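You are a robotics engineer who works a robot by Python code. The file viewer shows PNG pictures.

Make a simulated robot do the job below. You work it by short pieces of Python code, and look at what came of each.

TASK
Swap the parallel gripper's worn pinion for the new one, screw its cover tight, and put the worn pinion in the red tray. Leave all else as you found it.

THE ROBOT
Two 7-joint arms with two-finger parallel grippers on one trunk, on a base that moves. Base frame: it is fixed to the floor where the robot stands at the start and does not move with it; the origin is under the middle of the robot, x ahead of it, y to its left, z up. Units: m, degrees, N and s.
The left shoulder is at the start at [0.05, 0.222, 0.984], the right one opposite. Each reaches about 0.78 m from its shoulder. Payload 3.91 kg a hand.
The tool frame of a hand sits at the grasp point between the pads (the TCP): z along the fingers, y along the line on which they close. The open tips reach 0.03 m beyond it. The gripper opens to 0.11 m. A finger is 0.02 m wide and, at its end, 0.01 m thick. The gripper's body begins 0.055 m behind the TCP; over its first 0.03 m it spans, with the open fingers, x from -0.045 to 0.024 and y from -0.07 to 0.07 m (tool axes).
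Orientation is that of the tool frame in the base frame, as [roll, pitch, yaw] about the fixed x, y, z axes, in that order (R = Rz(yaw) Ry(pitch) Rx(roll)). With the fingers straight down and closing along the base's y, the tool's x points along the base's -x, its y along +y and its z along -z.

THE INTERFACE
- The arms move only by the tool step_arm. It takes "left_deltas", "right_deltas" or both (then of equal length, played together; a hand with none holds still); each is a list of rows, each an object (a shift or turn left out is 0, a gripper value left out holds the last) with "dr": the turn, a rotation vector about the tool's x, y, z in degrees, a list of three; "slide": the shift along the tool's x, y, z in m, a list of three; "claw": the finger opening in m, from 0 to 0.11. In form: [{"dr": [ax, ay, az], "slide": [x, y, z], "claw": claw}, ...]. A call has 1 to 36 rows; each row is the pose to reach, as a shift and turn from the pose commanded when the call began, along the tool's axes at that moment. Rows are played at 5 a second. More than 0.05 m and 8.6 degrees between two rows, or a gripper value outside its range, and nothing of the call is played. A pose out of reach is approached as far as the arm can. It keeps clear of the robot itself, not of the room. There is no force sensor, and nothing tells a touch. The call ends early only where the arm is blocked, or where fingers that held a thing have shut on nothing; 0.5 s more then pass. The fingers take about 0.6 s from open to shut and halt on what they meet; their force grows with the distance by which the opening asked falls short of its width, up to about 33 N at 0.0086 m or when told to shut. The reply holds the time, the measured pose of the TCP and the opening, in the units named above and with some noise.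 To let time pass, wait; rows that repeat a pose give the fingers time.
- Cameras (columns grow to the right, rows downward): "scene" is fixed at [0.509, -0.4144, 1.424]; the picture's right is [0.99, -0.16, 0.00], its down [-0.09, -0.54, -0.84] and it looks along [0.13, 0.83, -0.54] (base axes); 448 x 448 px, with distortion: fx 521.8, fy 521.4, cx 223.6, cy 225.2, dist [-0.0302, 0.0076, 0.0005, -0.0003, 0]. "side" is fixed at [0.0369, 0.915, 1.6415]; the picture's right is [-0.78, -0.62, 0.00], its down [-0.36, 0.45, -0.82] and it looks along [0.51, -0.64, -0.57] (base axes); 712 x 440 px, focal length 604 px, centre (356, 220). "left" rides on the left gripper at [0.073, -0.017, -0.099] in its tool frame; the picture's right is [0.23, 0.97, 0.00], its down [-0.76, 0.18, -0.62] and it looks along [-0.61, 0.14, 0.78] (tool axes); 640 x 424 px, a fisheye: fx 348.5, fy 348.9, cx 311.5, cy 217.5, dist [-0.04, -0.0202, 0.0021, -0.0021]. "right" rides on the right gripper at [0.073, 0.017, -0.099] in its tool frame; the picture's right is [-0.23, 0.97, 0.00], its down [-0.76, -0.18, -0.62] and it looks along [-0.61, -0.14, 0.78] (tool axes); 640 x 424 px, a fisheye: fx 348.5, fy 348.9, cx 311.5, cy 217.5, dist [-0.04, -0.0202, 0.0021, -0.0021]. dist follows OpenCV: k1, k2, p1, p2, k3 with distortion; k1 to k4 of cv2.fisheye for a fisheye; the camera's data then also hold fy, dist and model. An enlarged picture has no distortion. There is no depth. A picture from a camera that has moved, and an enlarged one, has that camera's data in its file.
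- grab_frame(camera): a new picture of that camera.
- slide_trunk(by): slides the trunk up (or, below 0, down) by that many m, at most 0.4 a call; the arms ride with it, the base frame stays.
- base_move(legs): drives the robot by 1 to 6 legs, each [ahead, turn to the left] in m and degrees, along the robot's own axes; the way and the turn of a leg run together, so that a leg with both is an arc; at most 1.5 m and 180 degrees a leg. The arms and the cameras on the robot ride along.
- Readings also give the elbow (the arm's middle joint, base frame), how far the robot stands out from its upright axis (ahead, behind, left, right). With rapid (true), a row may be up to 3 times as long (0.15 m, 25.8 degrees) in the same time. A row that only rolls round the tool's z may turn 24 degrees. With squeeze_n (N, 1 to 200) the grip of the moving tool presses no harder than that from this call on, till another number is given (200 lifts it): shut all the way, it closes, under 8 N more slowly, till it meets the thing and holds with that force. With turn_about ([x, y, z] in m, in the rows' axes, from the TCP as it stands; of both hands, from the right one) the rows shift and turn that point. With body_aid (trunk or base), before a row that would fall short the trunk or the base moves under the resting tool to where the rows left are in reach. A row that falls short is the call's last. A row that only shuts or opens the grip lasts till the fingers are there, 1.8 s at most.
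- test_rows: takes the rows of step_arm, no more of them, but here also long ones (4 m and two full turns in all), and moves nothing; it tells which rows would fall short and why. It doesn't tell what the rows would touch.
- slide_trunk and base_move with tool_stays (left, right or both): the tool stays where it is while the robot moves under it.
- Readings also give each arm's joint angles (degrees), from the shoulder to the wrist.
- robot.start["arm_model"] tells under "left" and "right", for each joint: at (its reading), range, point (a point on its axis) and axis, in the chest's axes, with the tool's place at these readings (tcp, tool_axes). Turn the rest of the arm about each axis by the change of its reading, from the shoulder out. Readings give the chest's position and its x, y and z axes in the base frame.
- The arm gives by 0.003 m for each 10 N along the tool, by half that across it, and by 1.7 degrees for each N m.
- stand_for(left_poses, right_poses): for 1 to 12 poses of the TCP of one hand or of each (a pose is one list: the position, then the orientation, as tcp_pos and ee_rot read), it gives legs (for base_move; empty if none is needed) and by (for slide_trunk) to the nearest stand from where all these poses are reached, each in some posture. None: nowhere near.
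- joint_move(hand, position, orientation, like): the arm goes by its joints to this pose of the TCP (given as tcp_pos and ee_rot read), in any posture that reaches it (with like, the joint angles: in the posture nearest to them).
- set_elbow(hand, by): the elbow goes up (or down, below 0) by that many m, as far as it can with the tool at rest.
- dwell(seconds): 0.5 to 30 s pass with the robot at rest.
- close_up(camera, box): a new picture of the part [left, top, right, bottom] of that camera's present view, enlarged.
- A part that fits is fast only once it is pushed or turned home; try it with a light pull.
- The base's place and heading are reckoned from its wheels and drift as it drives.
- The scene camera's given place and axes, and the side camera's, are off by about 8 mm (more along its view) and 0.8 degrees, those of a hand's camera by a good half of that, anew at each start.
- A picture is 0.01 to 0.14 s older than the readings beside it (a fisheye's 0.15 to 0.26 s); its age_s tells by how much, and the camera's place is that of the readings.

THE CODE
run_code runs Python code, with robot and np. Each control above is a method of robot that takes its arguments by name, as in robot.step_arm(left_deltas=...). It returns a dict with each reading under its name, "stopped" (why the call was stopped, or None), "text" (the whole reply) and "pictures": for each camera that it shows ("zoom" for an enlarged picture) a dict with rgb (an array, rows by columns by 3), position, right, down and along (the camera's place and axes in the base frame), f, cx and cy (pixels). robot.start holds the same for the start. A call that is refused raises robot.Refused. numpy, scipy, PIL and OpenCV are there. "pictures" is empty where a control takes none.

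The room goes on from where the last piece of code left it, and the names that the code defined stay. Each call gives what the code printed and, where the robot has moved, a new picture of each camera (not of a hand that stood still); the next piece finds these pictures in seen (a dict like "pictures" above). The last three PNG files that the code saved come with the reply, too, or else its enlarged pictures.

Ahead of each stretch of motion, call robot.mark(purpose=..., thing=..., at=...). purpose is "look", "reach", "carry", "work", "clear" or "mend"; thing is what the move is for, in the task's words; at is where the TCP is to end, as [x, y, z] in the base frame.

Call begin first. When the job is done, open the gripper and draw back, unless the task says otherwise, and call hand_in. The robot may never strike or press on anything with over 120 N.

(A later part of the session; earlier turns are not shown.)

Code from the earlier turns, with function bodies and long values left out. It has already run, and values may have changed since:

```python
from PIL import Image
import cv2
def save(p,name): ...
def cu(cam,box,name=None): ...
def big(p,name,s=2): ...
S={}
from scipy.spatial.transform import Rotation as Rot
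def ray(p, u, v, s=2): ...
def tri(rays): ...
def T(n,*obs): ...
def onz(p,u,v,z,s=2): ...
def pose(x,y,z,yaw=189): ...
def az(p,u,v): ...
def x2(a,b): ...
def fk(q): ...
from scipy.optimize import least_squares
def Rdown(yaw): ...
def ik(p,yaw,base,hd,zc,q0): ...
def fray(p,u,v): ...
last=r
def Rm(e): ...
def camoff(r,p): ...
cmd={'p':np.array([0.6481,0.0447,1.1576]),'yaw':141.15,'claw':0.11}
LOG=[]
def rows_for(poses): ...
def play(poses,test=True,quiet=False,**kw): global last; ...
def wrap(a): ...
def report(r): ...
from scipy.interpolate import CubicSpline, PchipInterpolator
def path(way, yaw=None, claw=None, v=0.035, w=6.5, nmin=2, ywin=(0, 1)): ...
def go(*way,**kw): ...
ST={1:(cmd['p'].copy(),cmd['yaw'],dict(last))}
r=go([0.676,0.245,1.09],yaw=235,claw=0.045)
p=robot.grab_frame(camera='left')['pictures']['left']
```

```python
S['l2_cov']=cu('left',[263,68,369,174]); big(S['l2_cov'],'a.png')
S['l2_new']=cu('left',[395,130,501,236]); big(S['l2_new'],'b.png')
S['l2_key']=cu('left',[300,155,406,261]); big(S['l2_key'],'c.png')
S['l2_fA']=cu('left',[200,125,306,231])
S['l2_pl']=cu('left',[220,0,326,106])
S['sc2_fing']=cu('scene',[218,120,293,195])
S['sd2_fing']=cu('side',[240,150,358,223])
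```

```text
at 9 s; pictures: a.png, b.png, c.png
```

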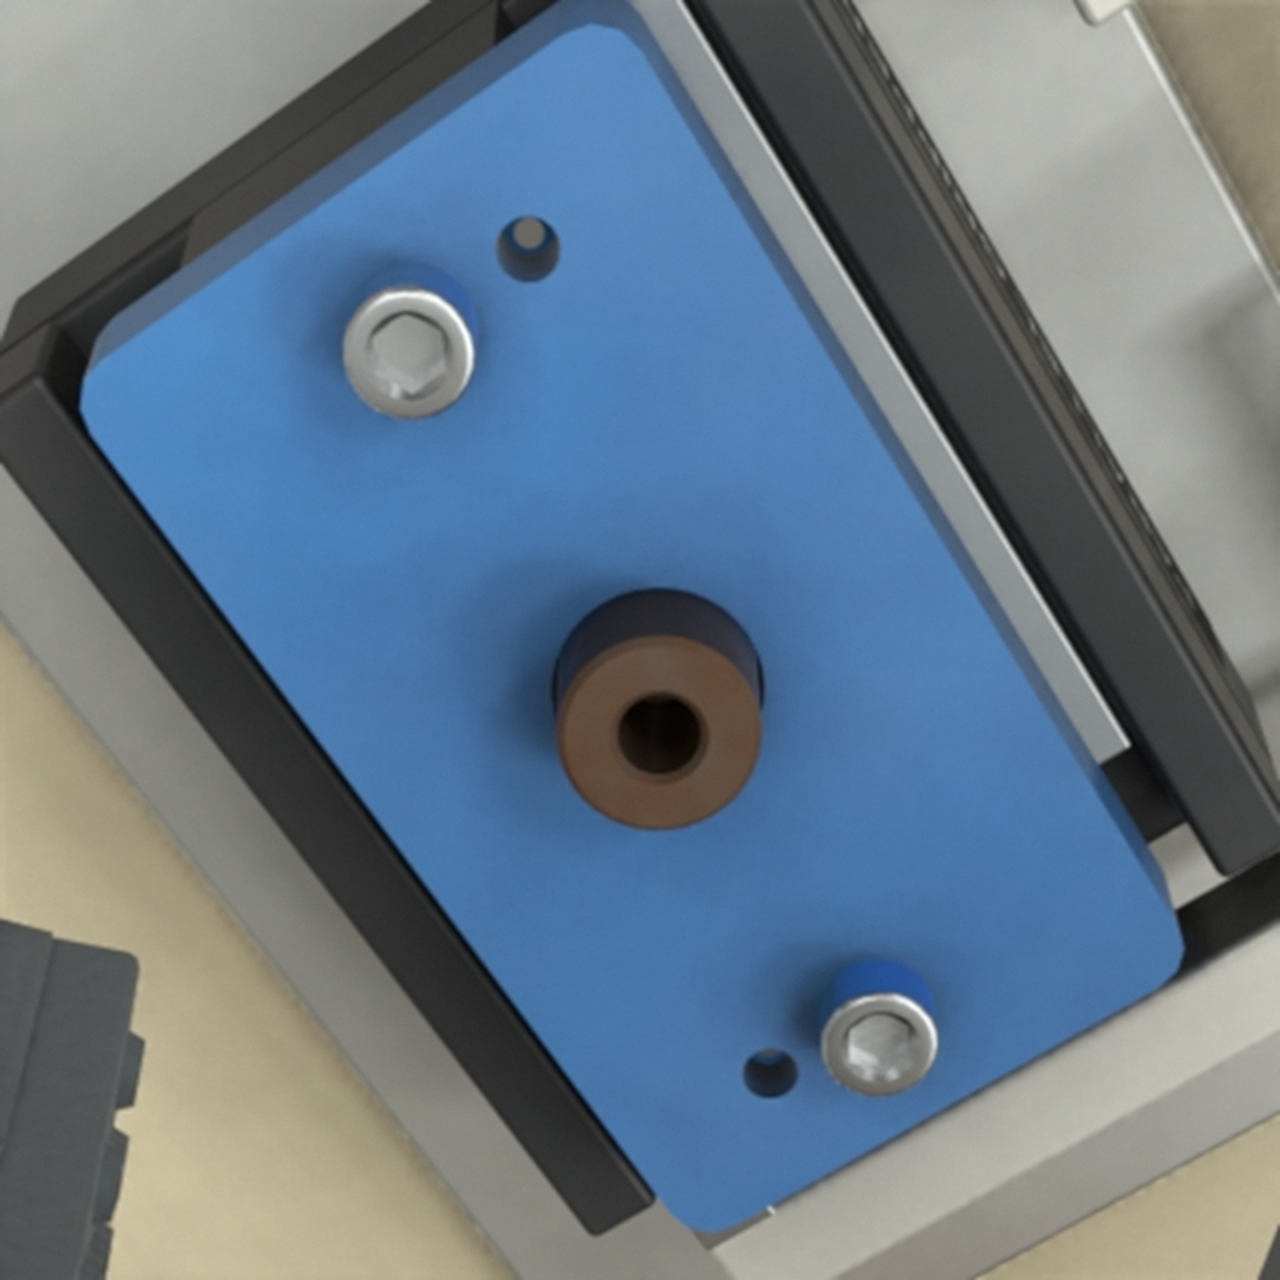

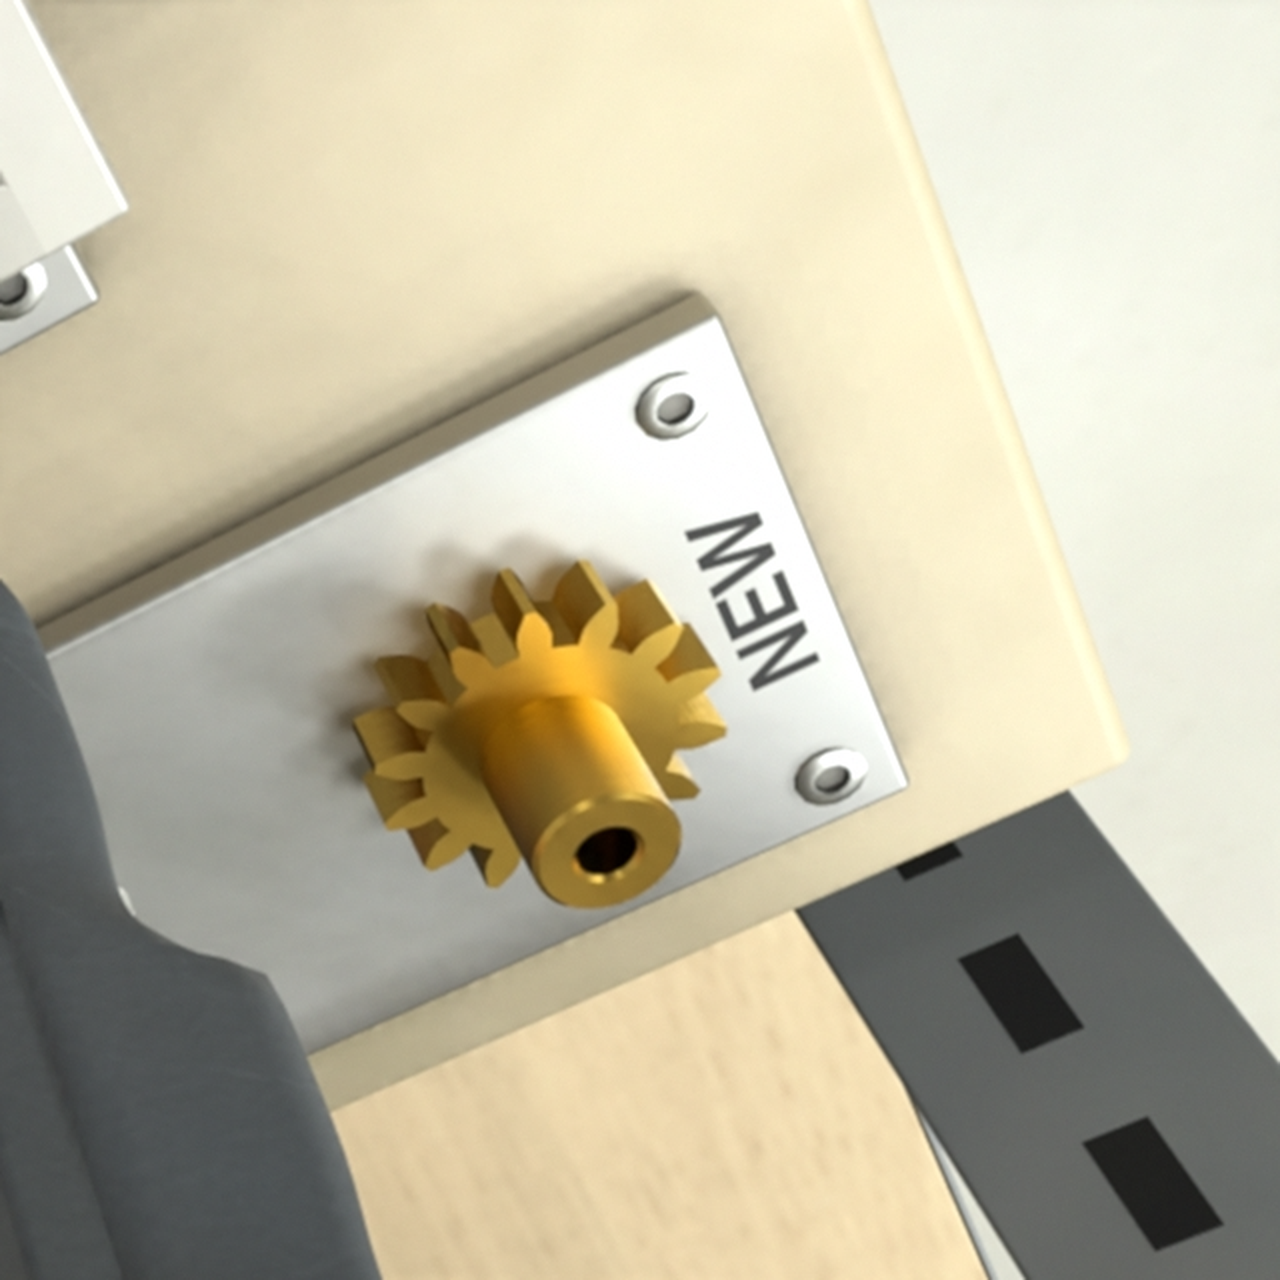

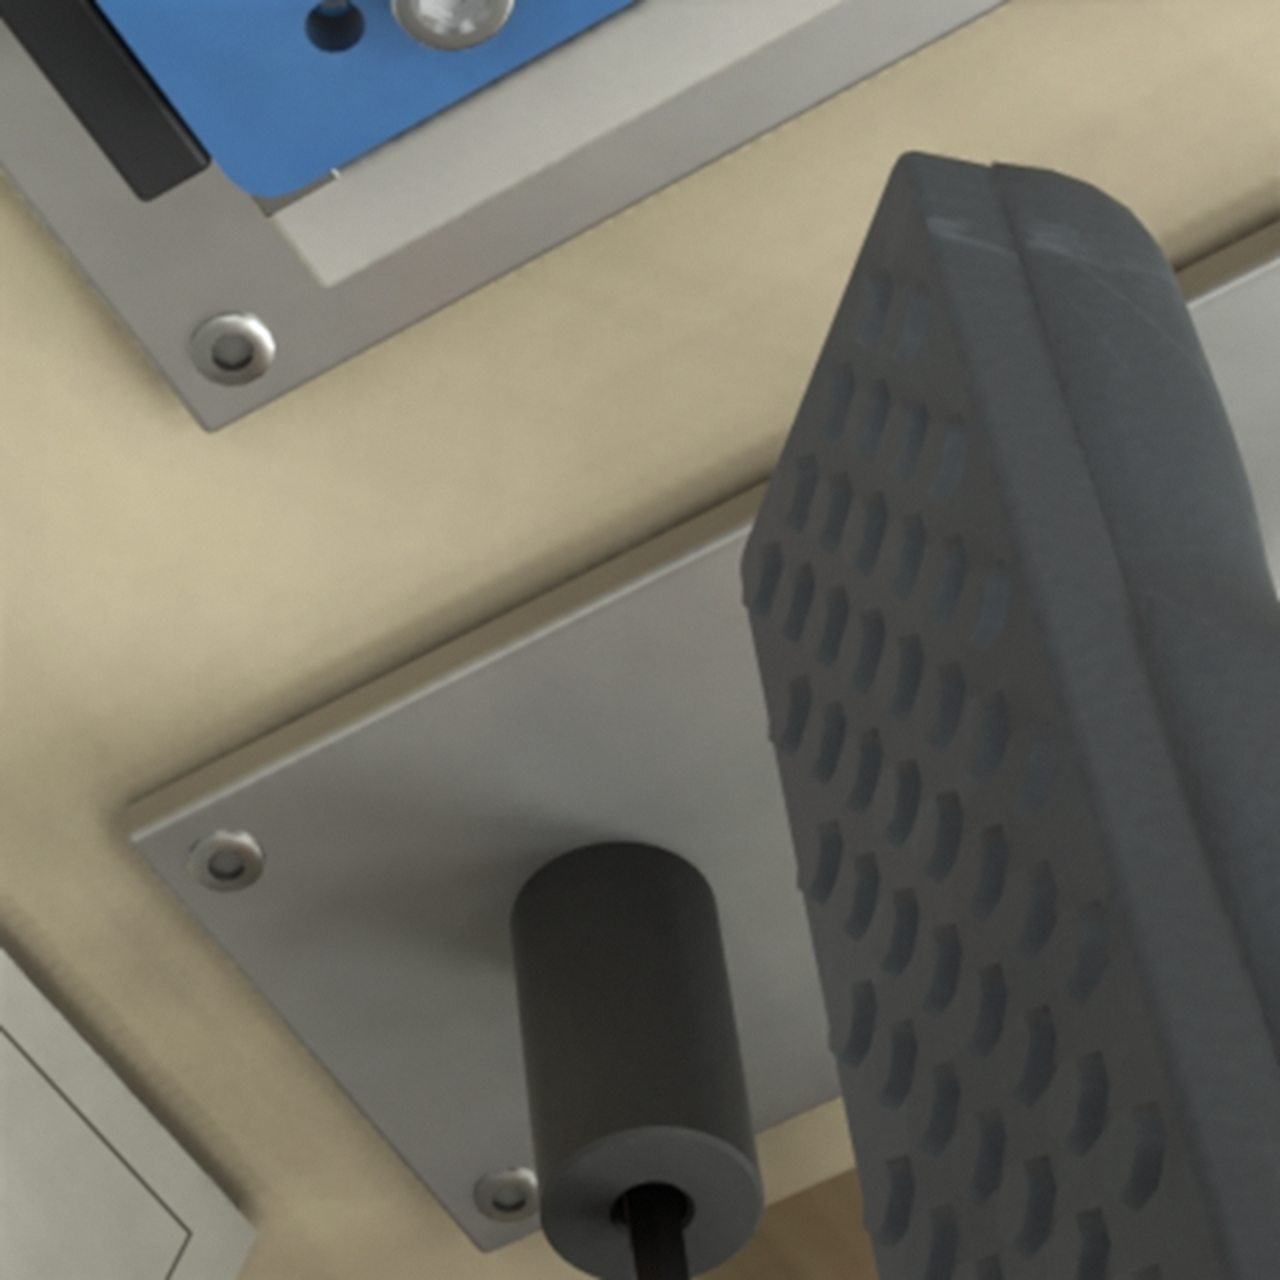

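```python
big(S['l2_fA'],'a.png'); big(S['l2_pl'],'b.png'); big(S['sc2_fing'],'c.png')
```

```text
at 9 s; pictures: a.png, b.png, c.png
```

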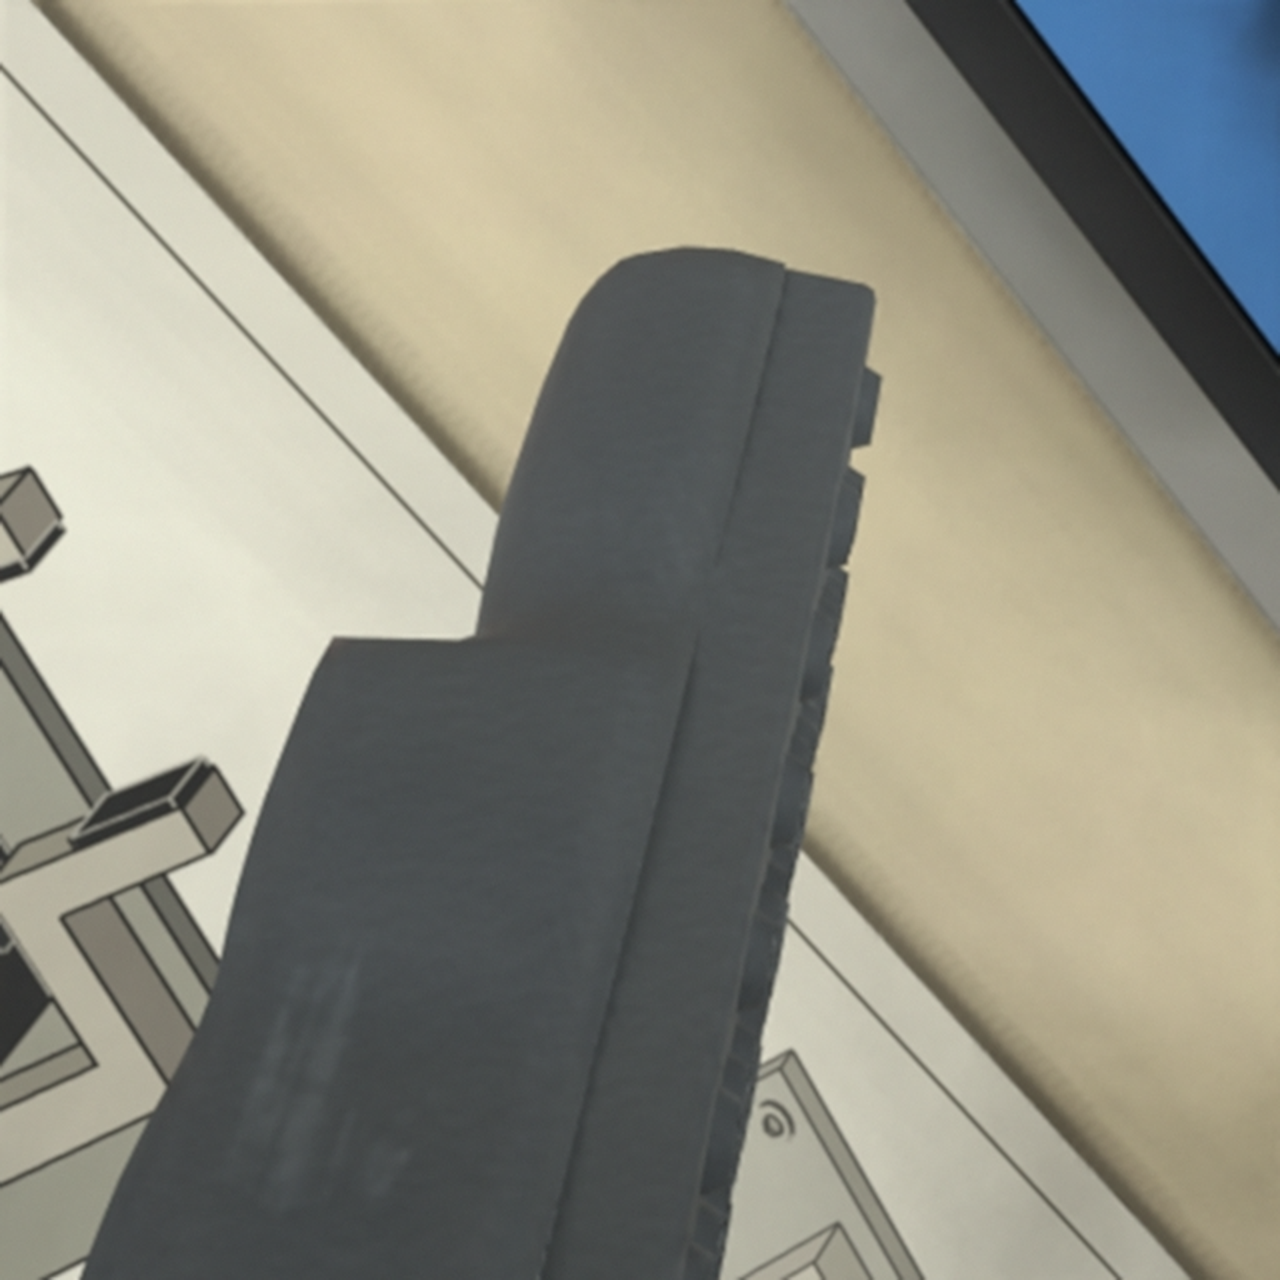

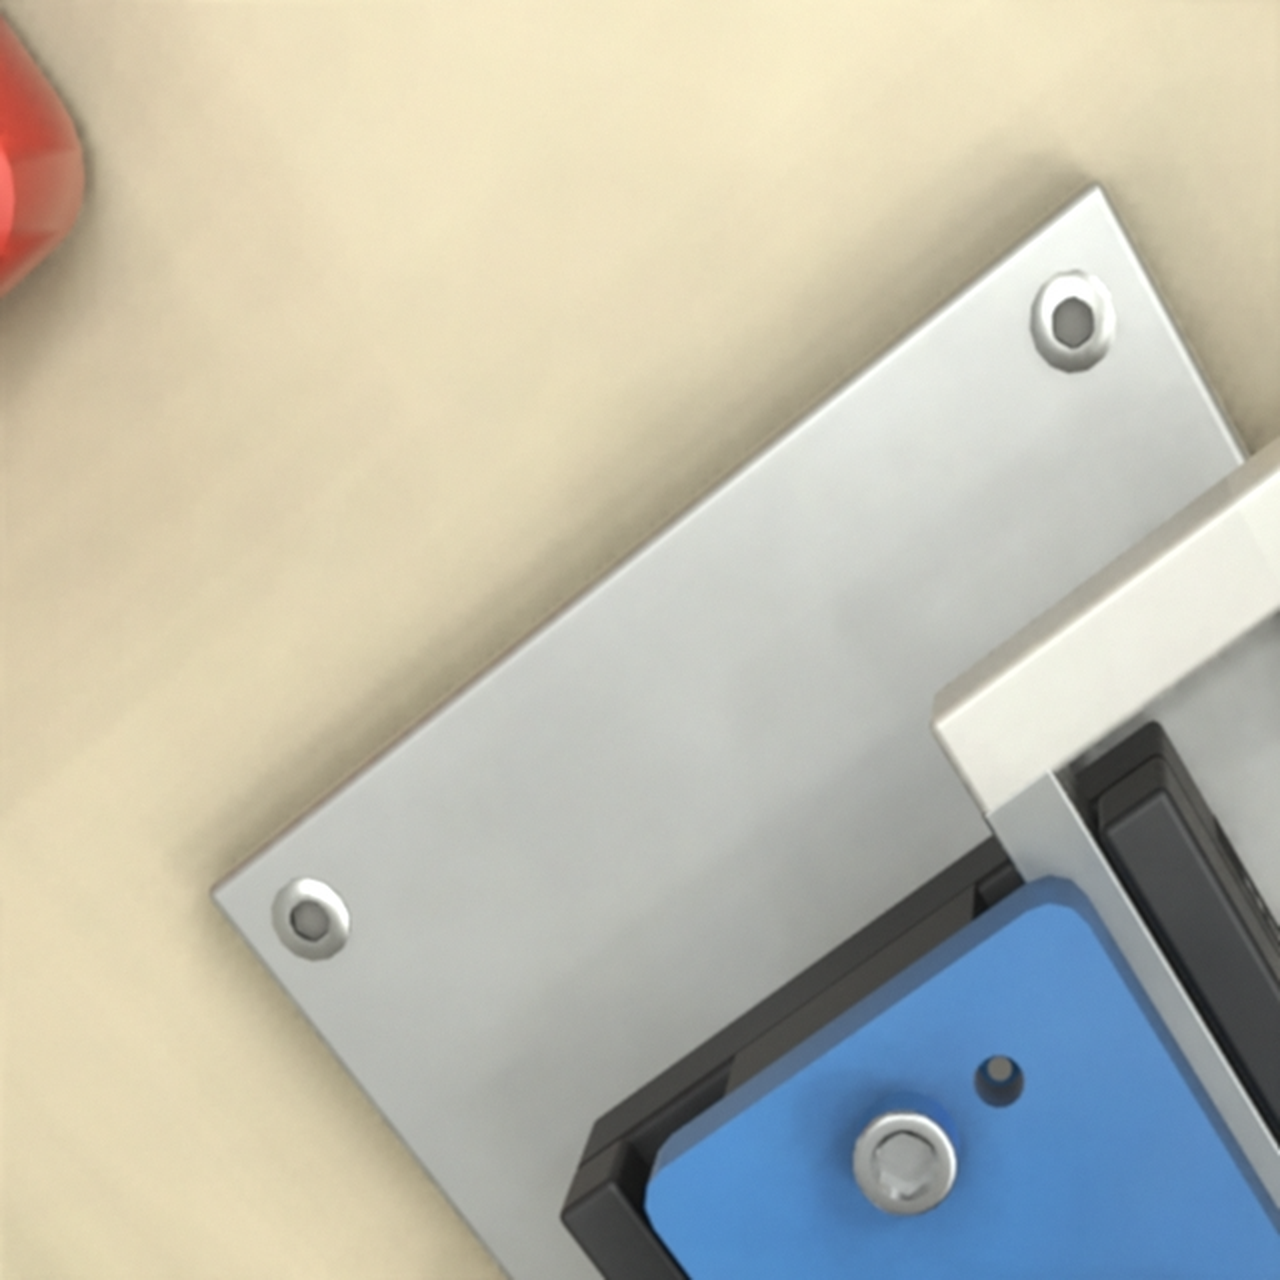

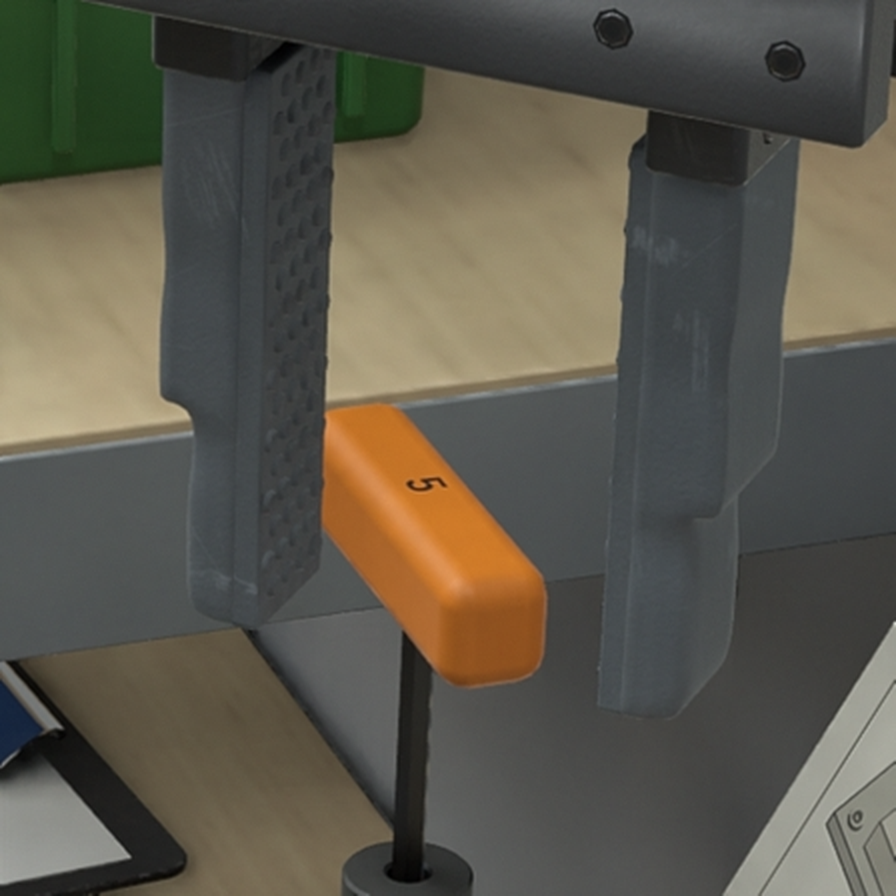

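```python
big(S['sc_hold6'],'a.png'); big(S['sd_hold6'],'b.png'); big(S['sc_pl'],'c.png')
```

```text
at 9 s; pictures: a.png, b.png, c.png
```

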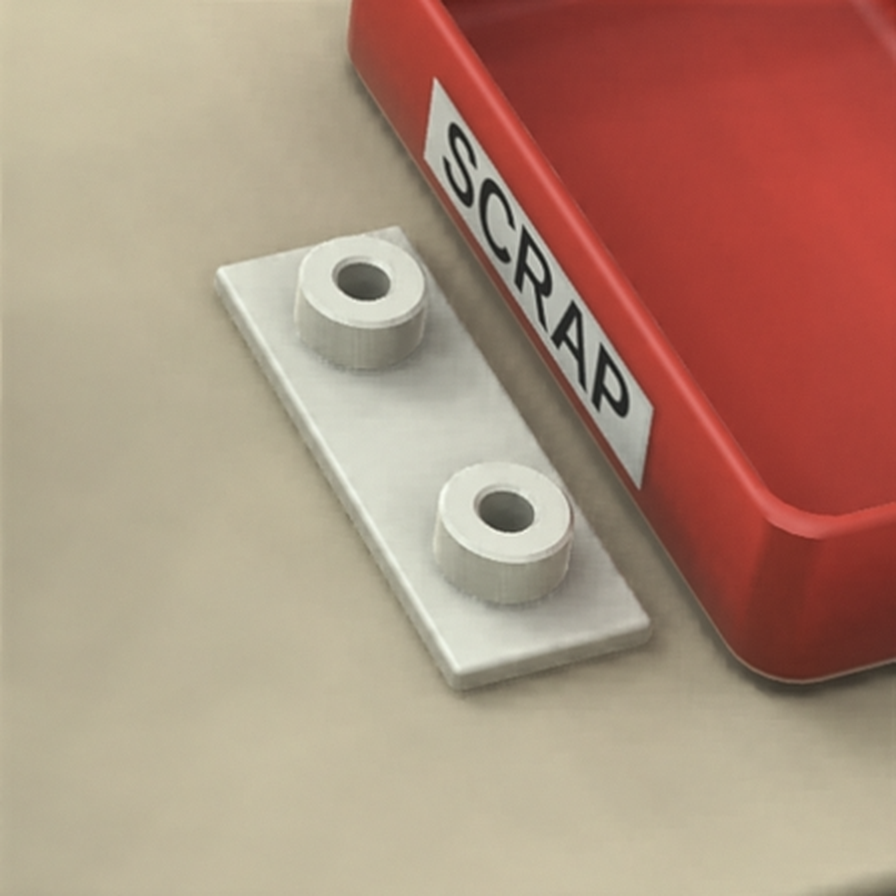

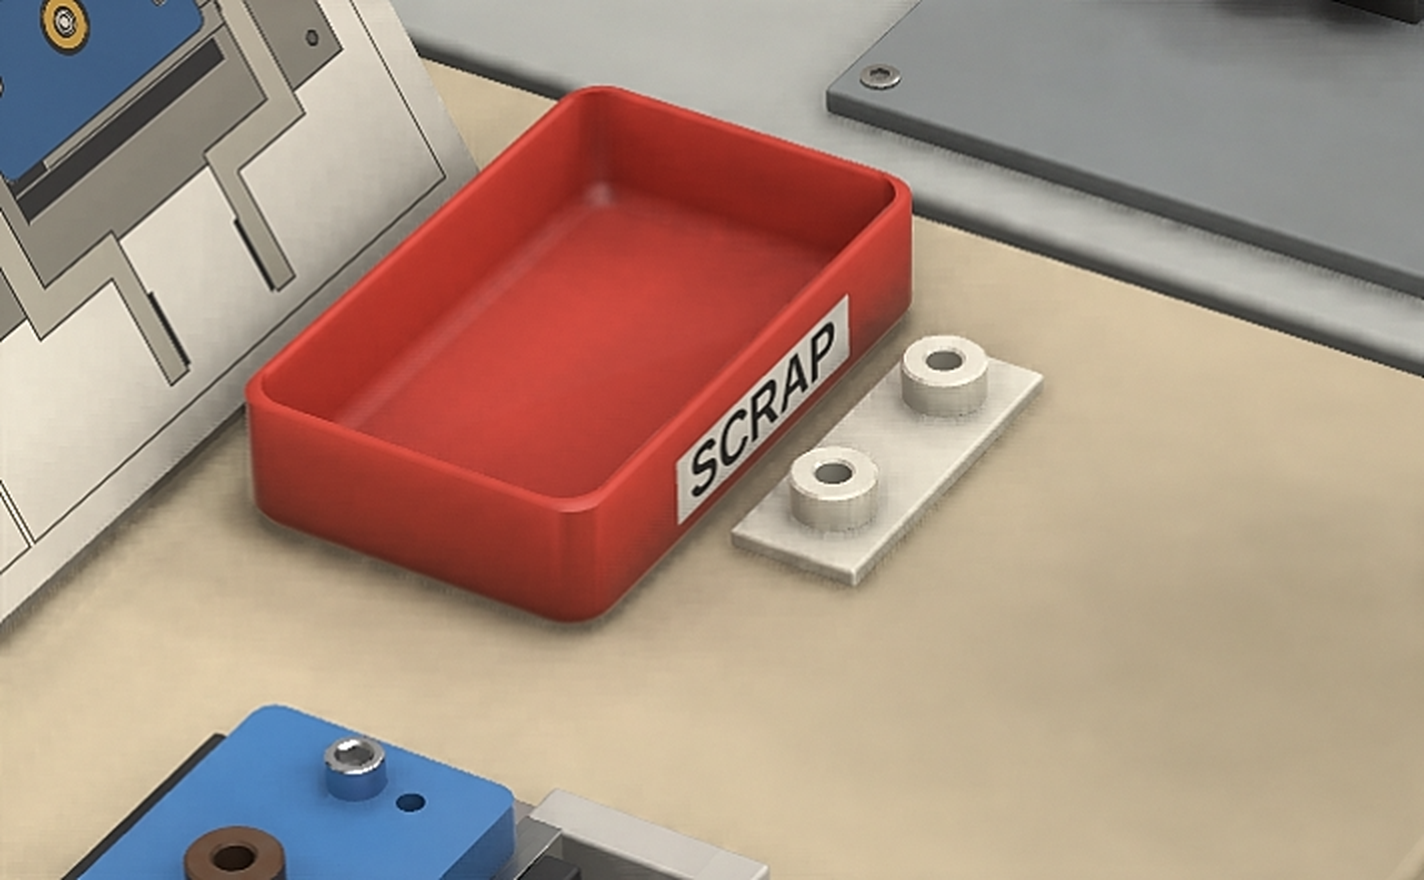

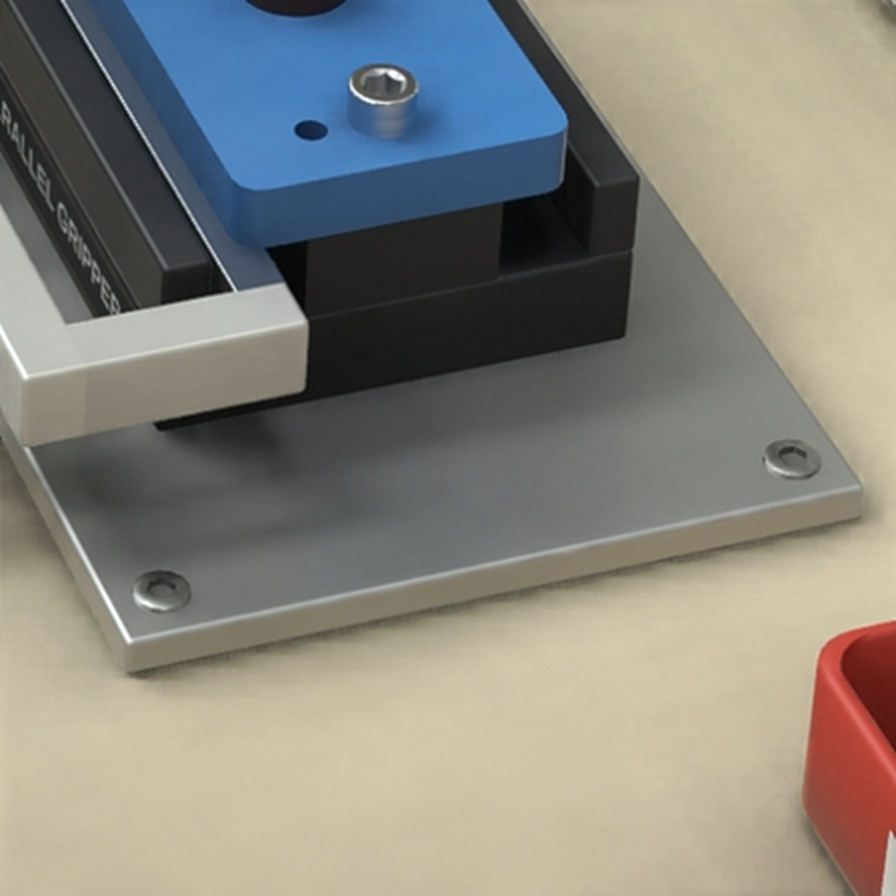

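```python
OBS=[]  # (picture key, point name, u, v, sigma px)
def ob(k,sig=2,**pts):
    for n,(u,v) in pts.items(): OBS.append((k,n,u,v,sig))
ob('sc_cov',sL=(356.5,242),sR=(527,500.5),hub=(440,351),dL=(421,262),dR=(455,547),nFR=(604,77))
ob('sd_cov',sL=(472,475),sR=(716,237),hub=(596,339),dL=(418,482),dR=(772,284))
ob('sc_new',new=(365,346),nNL=(167,429),nNR=(254,617))
ob('sd_key',new=(909,586),nNL=(938,796),nNR=(1079,633),nFL=(340,519),kh=(487,364),five=(447,143))
ob('sc_key',nFL=(594,646),nFR=(721,818),kh=(504,541),five=(521,151))
ob('sc_hold6',h1=(362,279),h2=(505,508))
ob('sd_hold6',h1=(833,471),h2=(944,359),sR=(354,755),dR=(410,802))
ob('sc_pl',fNR=(162,589),fFR=(793,457),sR=(383,82),dR=(311,130))
ob('l1_hold',h1=(747,612),h2=(437,812))
ob('l1_cov',sL=(757,503),sR=(328,771),hub=(544,643),dL=(736,567),dR=(300,712),fFR=(64,1068),fFL=(853,598),nFR=(1182,590))
ob('l1_key',3,new=(876,371),nNL=(924,159),nNR=(613,406),nFR=(561,1108),kh=(819,948),five=(1180,912))
ob('l2_cov',sL=(879,1044),sR=(408.5,353),hub=(659,732),dL=(770,1073),dR=(528,248))
ob('l2_new',new=(606,850),nNL=(832,777),nNR=(675,408))
ob('l2_key',fFL=(232,350),nFR=(226,863),nFL=(508,1196),kh=(652,1210))
ob('l2_pl',fNR=(1073,322),fFR=(309,920))
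ob('l1_fA',4,Ap=(843,329),Am=(841,720)); ob('l1_fB',4,Bp=(437,268),Bm=(259,594))
ob('l2_fA',4,Ap=(877,286)); ob('l2_key',4,Bp=(901,148),Bm=(739,562))
ob('sc2_fing',3,Bp=(258,631),Bm=(320,566),Ap=(597,708)); ob('sc1_fing',3,Bp=(537,285),Bm=(675,319))
import re
def kind(k):
    m=re.match(r'(sc|sd|l)(\d*)_',k); return m.group(1),(int(m.group(2)) if m.group(2) else None)
def orth(M):
    U,_,V=np.linalg.svd(M); return U@V
def camR(p): return orth(np.c_[p['right'],p['down'],p['along']])
HE0=(np.array([0.073,-0.0175,-0.0977]),orth(np.c_[[0.2275,0.9738,0],[-0.7614,0.178,-0.6234],[-0.607,0.1418,0.782]]))
rv=lambda v:Rot.from_rotvec(v).as_matrix()
FING={'Ap':(1,-1),'Am':(-1,-1),'Bp':(1,1),'Bm':(-1,1)}
TP0={}   # tool-fixed points: first guesses
class Cal: pass
C=Cal()
def stop_prior(i):
    r=ST[i][2]; return np.array(r['left_tcp_pos']),Rm(r['left_ee_rot'])
def campose(k,c=None):
    c=c or C; t,i=kind(k)
    if t!='l': return c.fix[t]
    p,R=c.tool[i] if i in c.tool else stop_prior(i)
    return p+R@c.he[0],R@c.he[1]
def proj(k,X,c=None,cp=None):
    o,R=cp or campose(k,c); q=(np.asarray(X)-o)@R; p=S[k]
    return np.stack([(q[...,0]/q[...,2]*p['f']+p['cx']+0.5)*2-0.5,(q[...,1]/q[...,2]*p['f']+p['cy']+0.5)*2-0.5],-1)
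def cray(k,u,v):
    o,R=campose(k); p=S[k]; d=R@np.array([((u+0.5)/2-0.5-p['cx'])/p['f'],((v+0.5)/2-0.5-p['cy'])/p['f'],1]); return o,d/np.linalg.norm(d)
def cz(k,u,v,z):
    o,d=cray(k,u,v); return o+d*(z-o[2])/d[2]
LEVEL=[['nNL','nNR','nFL','nFR','fNR','fFR','fFL'],['h1','h2'],['dL','dR']]
def BA(show=True):
    names=sorted({o[1] for o in OBS if o[1] not in FING and o[1] not in TP0}); tn=sorted(TP0)
    stops=sorted({kind(o[0])[1] for o in OBS if kind(o[0])[1]})
    X0=np.array([getattr(C,'W',{}).get(n,None) if n in getattr(C,'W',{}) else tri([ray(S[o[0]],o[2],o[3]) for o in OBS if o[1]==n])[0] for n in names])
    F0={'sc':(S['sc_cov']['position'],camR(S['sc_cov'])),'sd':(S['sd_cov']['position'],camR(S['sd_cov']))}
    SP={i:stop_prior(i) for i in stops}
    keys=sorted({o[0] for o in OBS})
    def unpack(x):
        x=x*1e-3; c=Cal(); c.fix={t:(F0[t][0]+x[6*j:6*j+3],rv(x[6*j+3:6*j+6])@F0[t][1]) for j,t in enumerate(['sc','sd'])}
        c.he=(HE0[0]+x[12:15],rv(x[15:18])@HE0[1]); c.fg=np.array([0.01,0.0006,0.03,0,0])+x[18:23]; j=23; c.tool={}
        for i in stops: c.tool[i]=(SP[i][0]+x[j:j+3],rv(x[j+3:j+6])@SP[i][1]); j+=6
        c.W={n:X0[a]+x[j+3*a:j+3*a+3] for a,n in enumerate(names)}; j+=3*len(names)
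        c.TP={n:TP0[n]+x[j+3*a:j+3*a+3] for a,n in enumerate(tn)}
        return c
    sig=np.r_[[12]*3,[16]*3,[12]*3,[16]*3,[4]*3,[8]*3,0.5,0.3,1.0,0.2,0.2,np.tile([.7,.7,.7,1.6,1.6,1.6],len(stops))]
    def res(x):
        c=unpack(x); out=[]; cp={k:campose(k,c) for k in keys}
        for k,n,u,v,s in OBS:
            if n in FING:
                i=kind(k)[1]; a,b=FING[n]; p,R=c.tool[i]
                X=p+R@np.array([a*c.fg[0]+c.fg[3],b*(ST[i][2]['left_finger_gap']/2+c.fg[1])+c.fg[4],c.fg[2]])
            elif n in c.TP: p,R=c.tool[kind(k)[1]]; X=p+R@c.TP[n]
            else: X=c.W[n]
            out.append((proj(k,X,c,cp[k])-(u,v))/s)
        lv=[]
        for g in LEVEL:
            z=np.array([c.W[n][2] for n in g]); lv+=list((z-z.mean())/1e-4)
        return np.r_[np.ravel(out),lv,x[:len(sig)]/sig]
    s=least_squares(res,np.zeros(len(sig)+3*len(names)+3*len(tn)),loss='soft_l1',f_scale=2,max_nfev=30)
    C.__dict__.update(unpack(s.x).__dict__); cov=np.sqrt(np.diag(np.linalg.pinv(s.jac.T@s.jac)))
    e=s.fun[:2*len(OBS)].reshape(-1,2); print('rms',np.sqrt((e**2).mean()))
    for o,ee in zip(OBS,e):
        if np.linalg.norm(ee)>2: print('  big',o,ee*o[4])
    if show:
        print('fix',np.round(s.x[:12],1)); print('he',C.he[0],np.round(s.x[15:18],1),'+-',np.round(cov[12:18],1),'fg',C.fg)
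        for a,i in enumerate(stops): print('stop',i,np.round(s.x[23+6*a:29+6*a],1),'vs cmd',np.round((C.tool[i][0]-ST[i][0])*1000,1),np.round(np.degrees(Rot.from_matrix(C.tool[i][1]@Rdown(ST[i][1]).T).as_rotvec()),2))
        for a,n in enumerate(names): print(n,C.W[n],np.round(cov[len(sig)+3*a:len(sig)+3*a+3],1))
        for n in tn: print(n,C.TP[n])
BA()
```

```text
rms 0.36427019369360997
fix [  2.4 -20.4   1.4  -7.3  -9.   -3.6   3.7  -0.7   6.8  -2.9   0.5  -9.5]
he [ 0.0779 -0.0209 -0.1008] [-0.  -2.5  8.9] +- [0.4 0.4 1.1 1.7 1.6 1.8] fg [0.0097 0.0009 0.0302 0.0001 0.0001]
stop 1 [ 0.7  1.2  0.1  0.5 -0.5  5.6] vs cmd [0.7 1.2 0.1] [ 0.03 -0.03  0.37]
stop 2 [ -0.7  -1.1  -0.1  -0.3  -0.4 -45.2] vs cmd [0.7 0.7 1.3] [-0.14 -0.18 -2.39]
dL [0.6979 0.3192 0.9035] [1.  1.1 1.7]
dR [0.6873 0.2483 0.9035] [0.8 0.9 1.7]
fFL [0.7275 0.3674 0.8642] [1.2 1.4 1.9]
fFR [0.7512 0.2142 0.8642] [1.  1.  1.9]
fNR [0.6575 0.1999 0.8642] [0.7 0.9 1.9]
five [0.7199 0.4509 0.9795] [1.3 1.7 1.5]
h1 [0.7206 0.0997 0.8691] [0.9 0.9 1.9]
h2 [0.7267 0.06   0.8691] [0.9 0.9 1.9]
hub [0.6925 0.2836 0.9122] [0.9 1.  1.7]
kh [0.7199 0.451  0.9071] [1.3 1.7 1.7]
nFL [0.7452 0.4846 0.8642] [1.5 1.9 1.9]
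nFR [0.7542 0.426  0.8642] [1.4 1.6 1.9]
nNL [0.5621 0.4565 0.8642] [1.3 1.7 1.9]
nNR [0.5711 0.398  0.8642] [1.2 1.5 1.9]
new [0.5936 0.431  0.8934] [1.2 1.6 1.8]
sL [0.6874 0.3175 0.9093] [0.9 1.1 1.7]
sR [0.6978 0.2499 0.9093] [0.8 1.  1.7]
at 9 s; pictures: none, as the robot has not moved
```

```python
def shift(a,b):
    g=lambda p:cv2.cvtColor(np.asarray(p['rgb']).astype(np.uint8),cv2.COLOR_RGB2GRAY).astype(np.float32)
    return cv2.phaseCorrelate(g(a),g(b))
a=cu('left',[263,68,369,174]); print(S['l2_cov']['age_s'],a['age_s'],shift(S['l2_cov'],a),a['position'],S['l2_cov']['position'])
r=robot.dwell(seconds=0.5); report(r); print(r['text'])
b=cu('left',[263,68,369,174]); print(b['age_s'],shift(S['l2_cov'],b),b['position'],b['right'],a['right'])
c=cu('scene',[218,120,293,195]); print(shift(S['sc2_fing'],c))
print(ST[2][2]['text'])
big(b,'a.png')
```

```text
0.203 0.203 ((0.017606936204970225, -0.011350043745324001), 1.046884009577334) [0.6492 0.177  1.1884] [0.6492 0.177  1.1884]
t 9.1 cmd [0.676 0.245 1.09 ] 235.0 err mm [1.4 1.5 1.4] rot [0.2 0.1 0.1] gap 0.0447 q [30.0, 122.5, -24.4, 93.7, 118.5, -96.9, 84.4] elb [0.4184, 0.3694, 1.2371] chz 1.0935
clock: 9.1
left_tcp_pos: [0.6774, 0.2465, 1.0914]
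left_ee_rot: [-179.8, 0.1, -124.9]
left_finger_gap: 0.0447
left_joint angles: [30.0, 122.5, -24.4, 93.7, 118.5, -96.9, 84.4]
left_elbow: [0.4184, 0.3694, 1.2371]
right_tcp_pos: [0.4262, -0.2806, 1.169]
right_ee_rot: [180.0, 0.0, 141.1]
right_finger_gap: 0.1104
right_joint angles: [116.1, 12.1, -73.8, 77.0, -67.8, 115.3, -106.4]
right_elbow: [0.2071, -0.4108, 1.2285]
trunk travel left (down, up): [-0.336, 0.147]
robot x, y, heading: [0.1311, -0.0065, -39.1]
stands out: [0.448, 0.293, 0.589, 0.334]
chest position: [0.1273, -0.0094, 1.0935]
chest axes: [[0.7779, -0.6284, 0.0], [0.6284, 0.7779, 0.0], [0.0, 0.0, 1.0]]
0.21 ((-0.03938242170755757, -0.09181527069733875), 0.16749343335628508) [0.649  0.1766 1.1884] [-0.9294  0.3691 -0.003 ] [-0.9301  0.3672 -0.0032]
((-0.019826176115458338, -0.002911742902796277), 0.9826563060619213)
clock: 8.6
left_tcp_pos: [0.6774, 0.2468, 1.0914]
left_ee_rot: [-179.8, 0.0, -124.8]
left_finger_gap: 0.0447
left_joint angles: [30.0, 122.5, -24.4, 93.6, 118.5, -96.9, 84.4]
left_elbow: [0.4184, 0.3694, 1.2371]
right_tcp_pos: [0.4262, -0.2806, 1.169]
right_ee_rot: [180.0, 0.0, 141.1]
right_finger_gap: 0.1104
right_joint angles: [116.1, 12.1, -73.8, 77.0, -67.8, 115.3, -106.4]
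right_elbow: [0.2071, -0.4108, 1.2285]
left joints allow a turn about the tool's z of: [260.0, -100.0]
trunk travel left (down, up): [-0.336, 0.147]
robot x, y, heading: [0.1311, -0.0065, -39.1]
stands out: [0.448, 0.293, 0.59, 0.334]
chest position: [0.1273, -0.0093, 1.0935]
chest axes: [[0.7779, -0.6284, 0.0001], [0.6284, 0.7779, 0.0], [0.0, 0.0001, 1.0]]
at 9 s; pictures: scene, side, a.png
```

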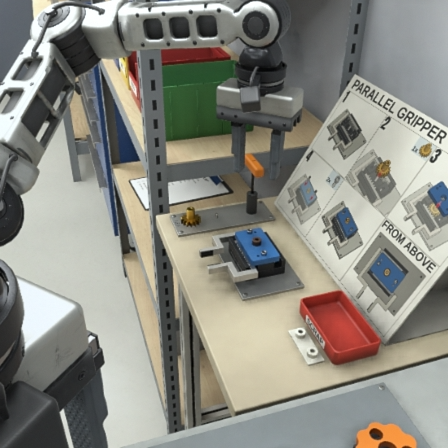

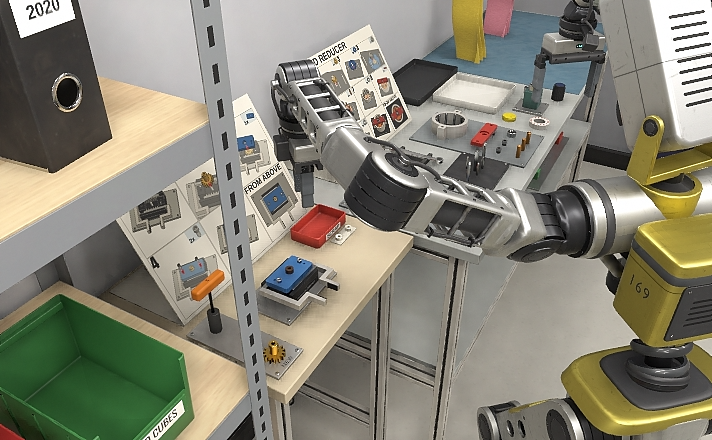

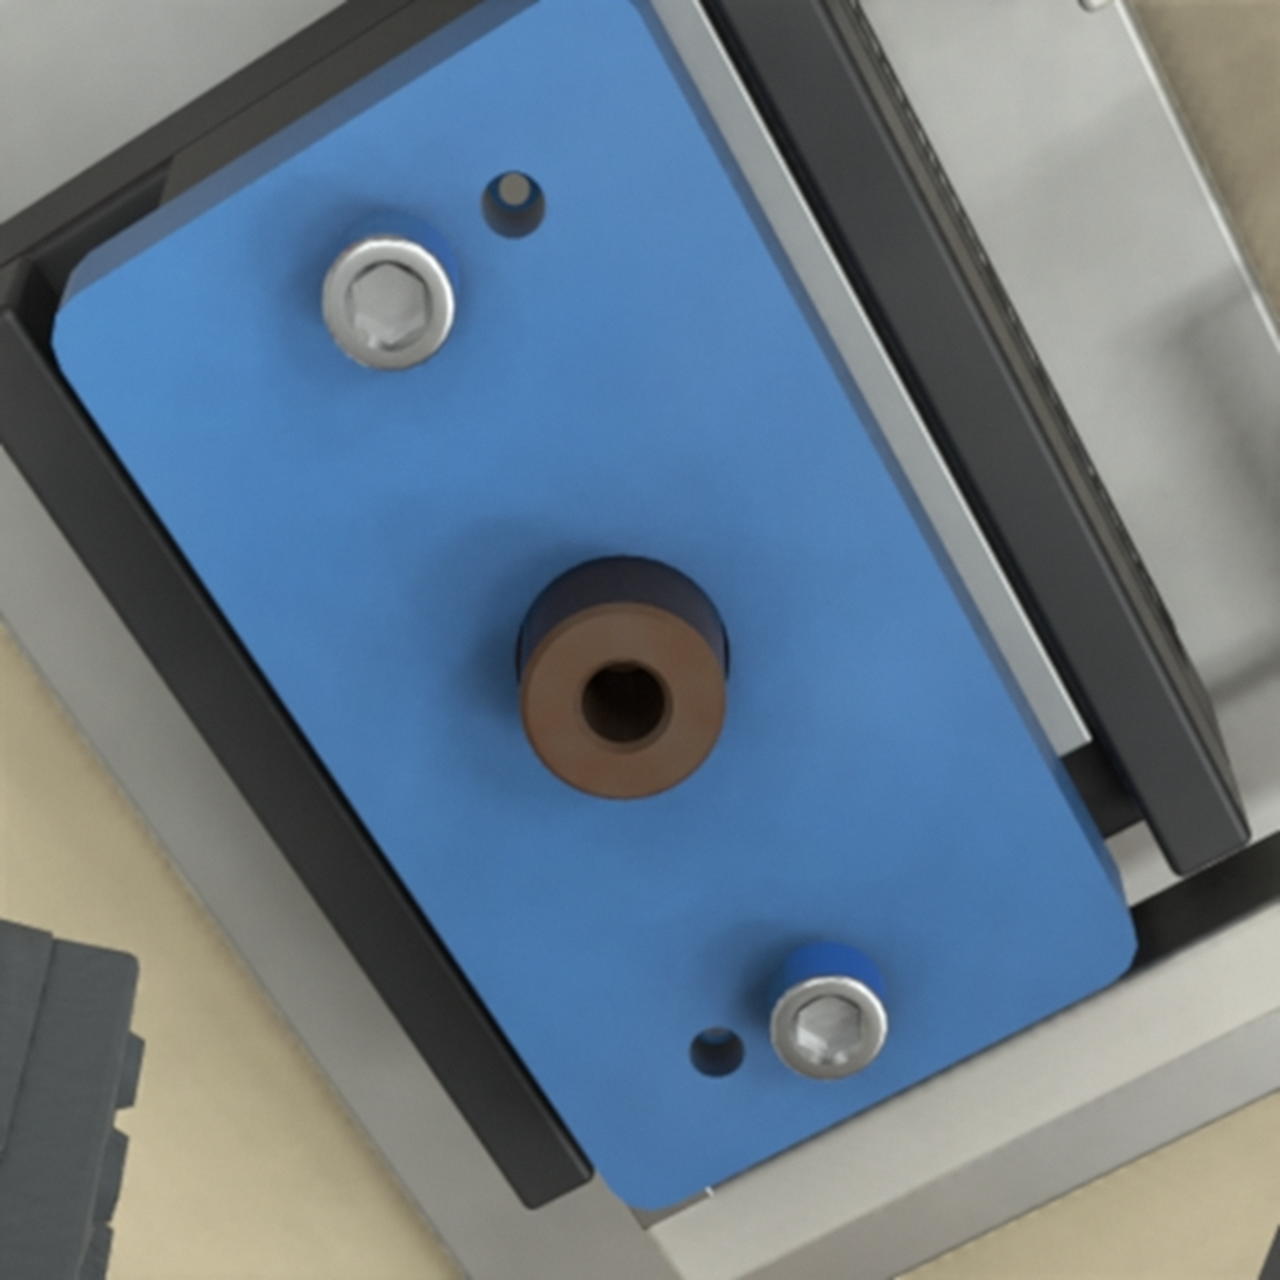

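```python
PL=robot.start['pictures']['left']; PS=robot.start['pictures']['scene']
def rawpix(t,X,cp):
    o,R=cp; q=(np.asarray(X)-o)@R
    if t=='l':
        r=np.hypot(q[0],q[1]); th=np.arctan2(r,q[2]); d=PL['dist']; td=th*(1+d[0]*th**2+d[1]*th**4+d[2]*th**6+d[3]*th**8)
        return np.array([PL['cx']+PL['f']*td*q[0]/r,PL['cy']+PL['fy']*td*q[1]/r]) if th<1.2 else np.array([-999,-999])
    x=q[:2]/q[2]
    if t=='sc': return np.array([223.6,225.2])+521.6*x*(1-0.0302*(x@x))
    return np.array([356,220])+604*x
CAM={'l':('left',640,424,106,106),'sc':('scene',448,448,75,75),'sd':('side',712,440,118,73)}
cur=2
def newstop():
    global cur
    cur=max(ST)+1; ST[cur]=(cmd['p'].copy(),cmd['yaw'],{k:v for k,v in last.items() if k!='pictures'}); return cur
def zoom(t,name,X,scale=1):
    k=f'{t}{cur}_{name}'; u,v=rawpix(t,X,campose(k)); cam,W,H,w,h=CAM[t]; w=int(w*scale); h=int(h*scale)
    if not(0<=u<W and 0<=v<H): return None
    l=int(np.clip(u-w/2,0,W-w)); tp=int(np.clip(v-h/2,0,H-h)); S[k]=cu(cam,[l,tp,l+w,tp+h]); return k
def rect(k,X,half=0.008,res=0.00005,ang=0):
    # top-down patch: right = +x (turned by ang), up = +y
    n=int(round(half/res)); g=np.arange(-n,n+1)*res; a,b=np.meshgrid(g,-g); c,s=np.cos(np.radians(ang)),np.sin(np.radians(ang))
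    Q=np.stack([X[0]+c*a-s*b,X[1]+s*a+c*b,np.full_like(a,X[2])],-1); uv=((proj(k,Q)+0.5)/2-0.5).astype(np.float32)
    return cv2.remap(np.asarray(S[k]['rgb']).astype(np.uint8),uv[...,0],uv[...,1],cv2.INTER_CUBIC)
REF={}
def setref(n,k,rad):
    o=[o for o in OBS if o[0]==k and o[1]==n][0]; X=cz(k,o[2],o[3],C.W[n][2]); REF[n]=rect(k,X,rad,0.0001)
for n,k,rad in [('sL','l2_cov',.0052),('sR','l2_cov',.0052),('hub','l2_cov',.0082),('dL','l2_cov',.004),('dR','l2_cov',.004),('new','l2_new',.007),('nNL','l2_new',.0055),('nNR','l2_new',.0055),('fFL','l2_key',.0055),('nFR','l2_key',.0055),('nFL','l2_key',.0042),('fNR','l2_pl',.0055),('fFR','l2_pl',.0055),('h1','l1_hold',.007),('h2','l1_hold',.007)]: setref(n,k,rad)
def sheet(ims,name,cols=5,labels=None):
    h=max(i.shape[0] for i in ims); w=max(i.shape[1] for i in ims); cols=min(cols,len(ims)); rows=-(-len(ims)//cols); out=np.zeros((rows*h,cols*w,3),np.uint8)
    for j,im in enumerate(ims):
        im=np.ascontiguousarray(im).copy()
        if labels: cv2.putText(im,labels[j],(2,12),0,0.42,(255,0,0),1)
        out[j//cols*h:j//cols*h+im.shape[0],j%cols*w:j%cols*w+im.shape[1]]=im
    Image.fromarray(out).save(name)
def auto(names,thr=0.7,search=0.004,name='s.png'):
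    ims=[];lab=[]
    for n in names:
        k=zoom('l',n,C.W[n])
        if k is None: print(n,'out of view'); continue
        T_=REF[n]; m=T_.shape[0]//2; im=rect(k,C.W[n],m*1e-4+search,1e-4)
        mask=np.zeros(T_.shape[:2],np.uint8); cv2.circle(mask,(m,m),m,1,-1)
        sc=np.nan_to_num(cv2.matchTemplate(im,T_,cv2.TM_CCOEFF_NORMED,mask=mask),posinf=0,neginf=0); y,x=np.unravel_index(sc.argmax(),sc.shape); c0=sc.shape[0]//2; dx=dy=0
        if 0<x<sc.shape[1]-1 and 0<y<sc.shape[0]-1:
            dx=0.5*(sc[y,x-1]-sc[y,x+1])/(sc[y,x-1]-2*sc[y,x]+sc[y,x+1]); dy=0.5*(sc[y-1,x]-sc[y+1,x])/(sc[y-1,x]-2*sc[y,x]+sc[y+1,x])
        d=np.array([x+dx-c0,-(y+dy-c0),0])*1e-4; X=C.W[n]+d
        print(n,'ncc %.2f'%sc.max(),'off mm',np.round(d[:2]*1000,2))
        if sc.max()>thr: OBS.append((k,n,*proj(k,X),2.5))
        v=rect(k,X,0.009,1e-4); cv2.drawMarker(v,(90,90),(255,0,0),0,14,1); cv2.circle(v,(90,90),m,(0,255,0),1); ims.append(v); lab.append(n)
    if ims: sheet(ims,name,6,lab)
LOOSE={1:4,2:40}
import inspect
newstop()
S['sc3_fing']=S['sc2_fing']; OBS[:]=[(('sc3_fing',)+o[1:] if o[0]=='sc2_fing' else o) for o in OBS]
auto(['sL','sR','hub','dL','dR','new','nNL','nNR','fFL','nFR','fNR','fFR'])
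```

```text
sL ncc 0.98 off mm [ 0.82 -1.44]
sR ncc 0.99 off mm [ 0.38 -1.79]
hub ncc 1.00 off mm [ 0.57 -1.6 ]
dL ncc 1.00 off mm [ 0.81 -1.44]
dR ncc 1.00 off mm [ 0.3  -1.67]
new ncc 1.00 off mm [ 1.24 -0.46]
nNL ncc 0.99 off mm [ 1.25 -0.15]
nNR ncc 0.99 off mm [ 0.97 -0.47]
fFL ncc 0.99 off mm [ 1.23 -1.51]
nFR ncc 0.99 off mm [ 1.7  -1.69]
fNR ncc 0.99 off mm [-0.14 -1.62]
fFR ncc 0.99 off mm [ 0.26 -2.21]
at 9 s; pictures: s.png
```

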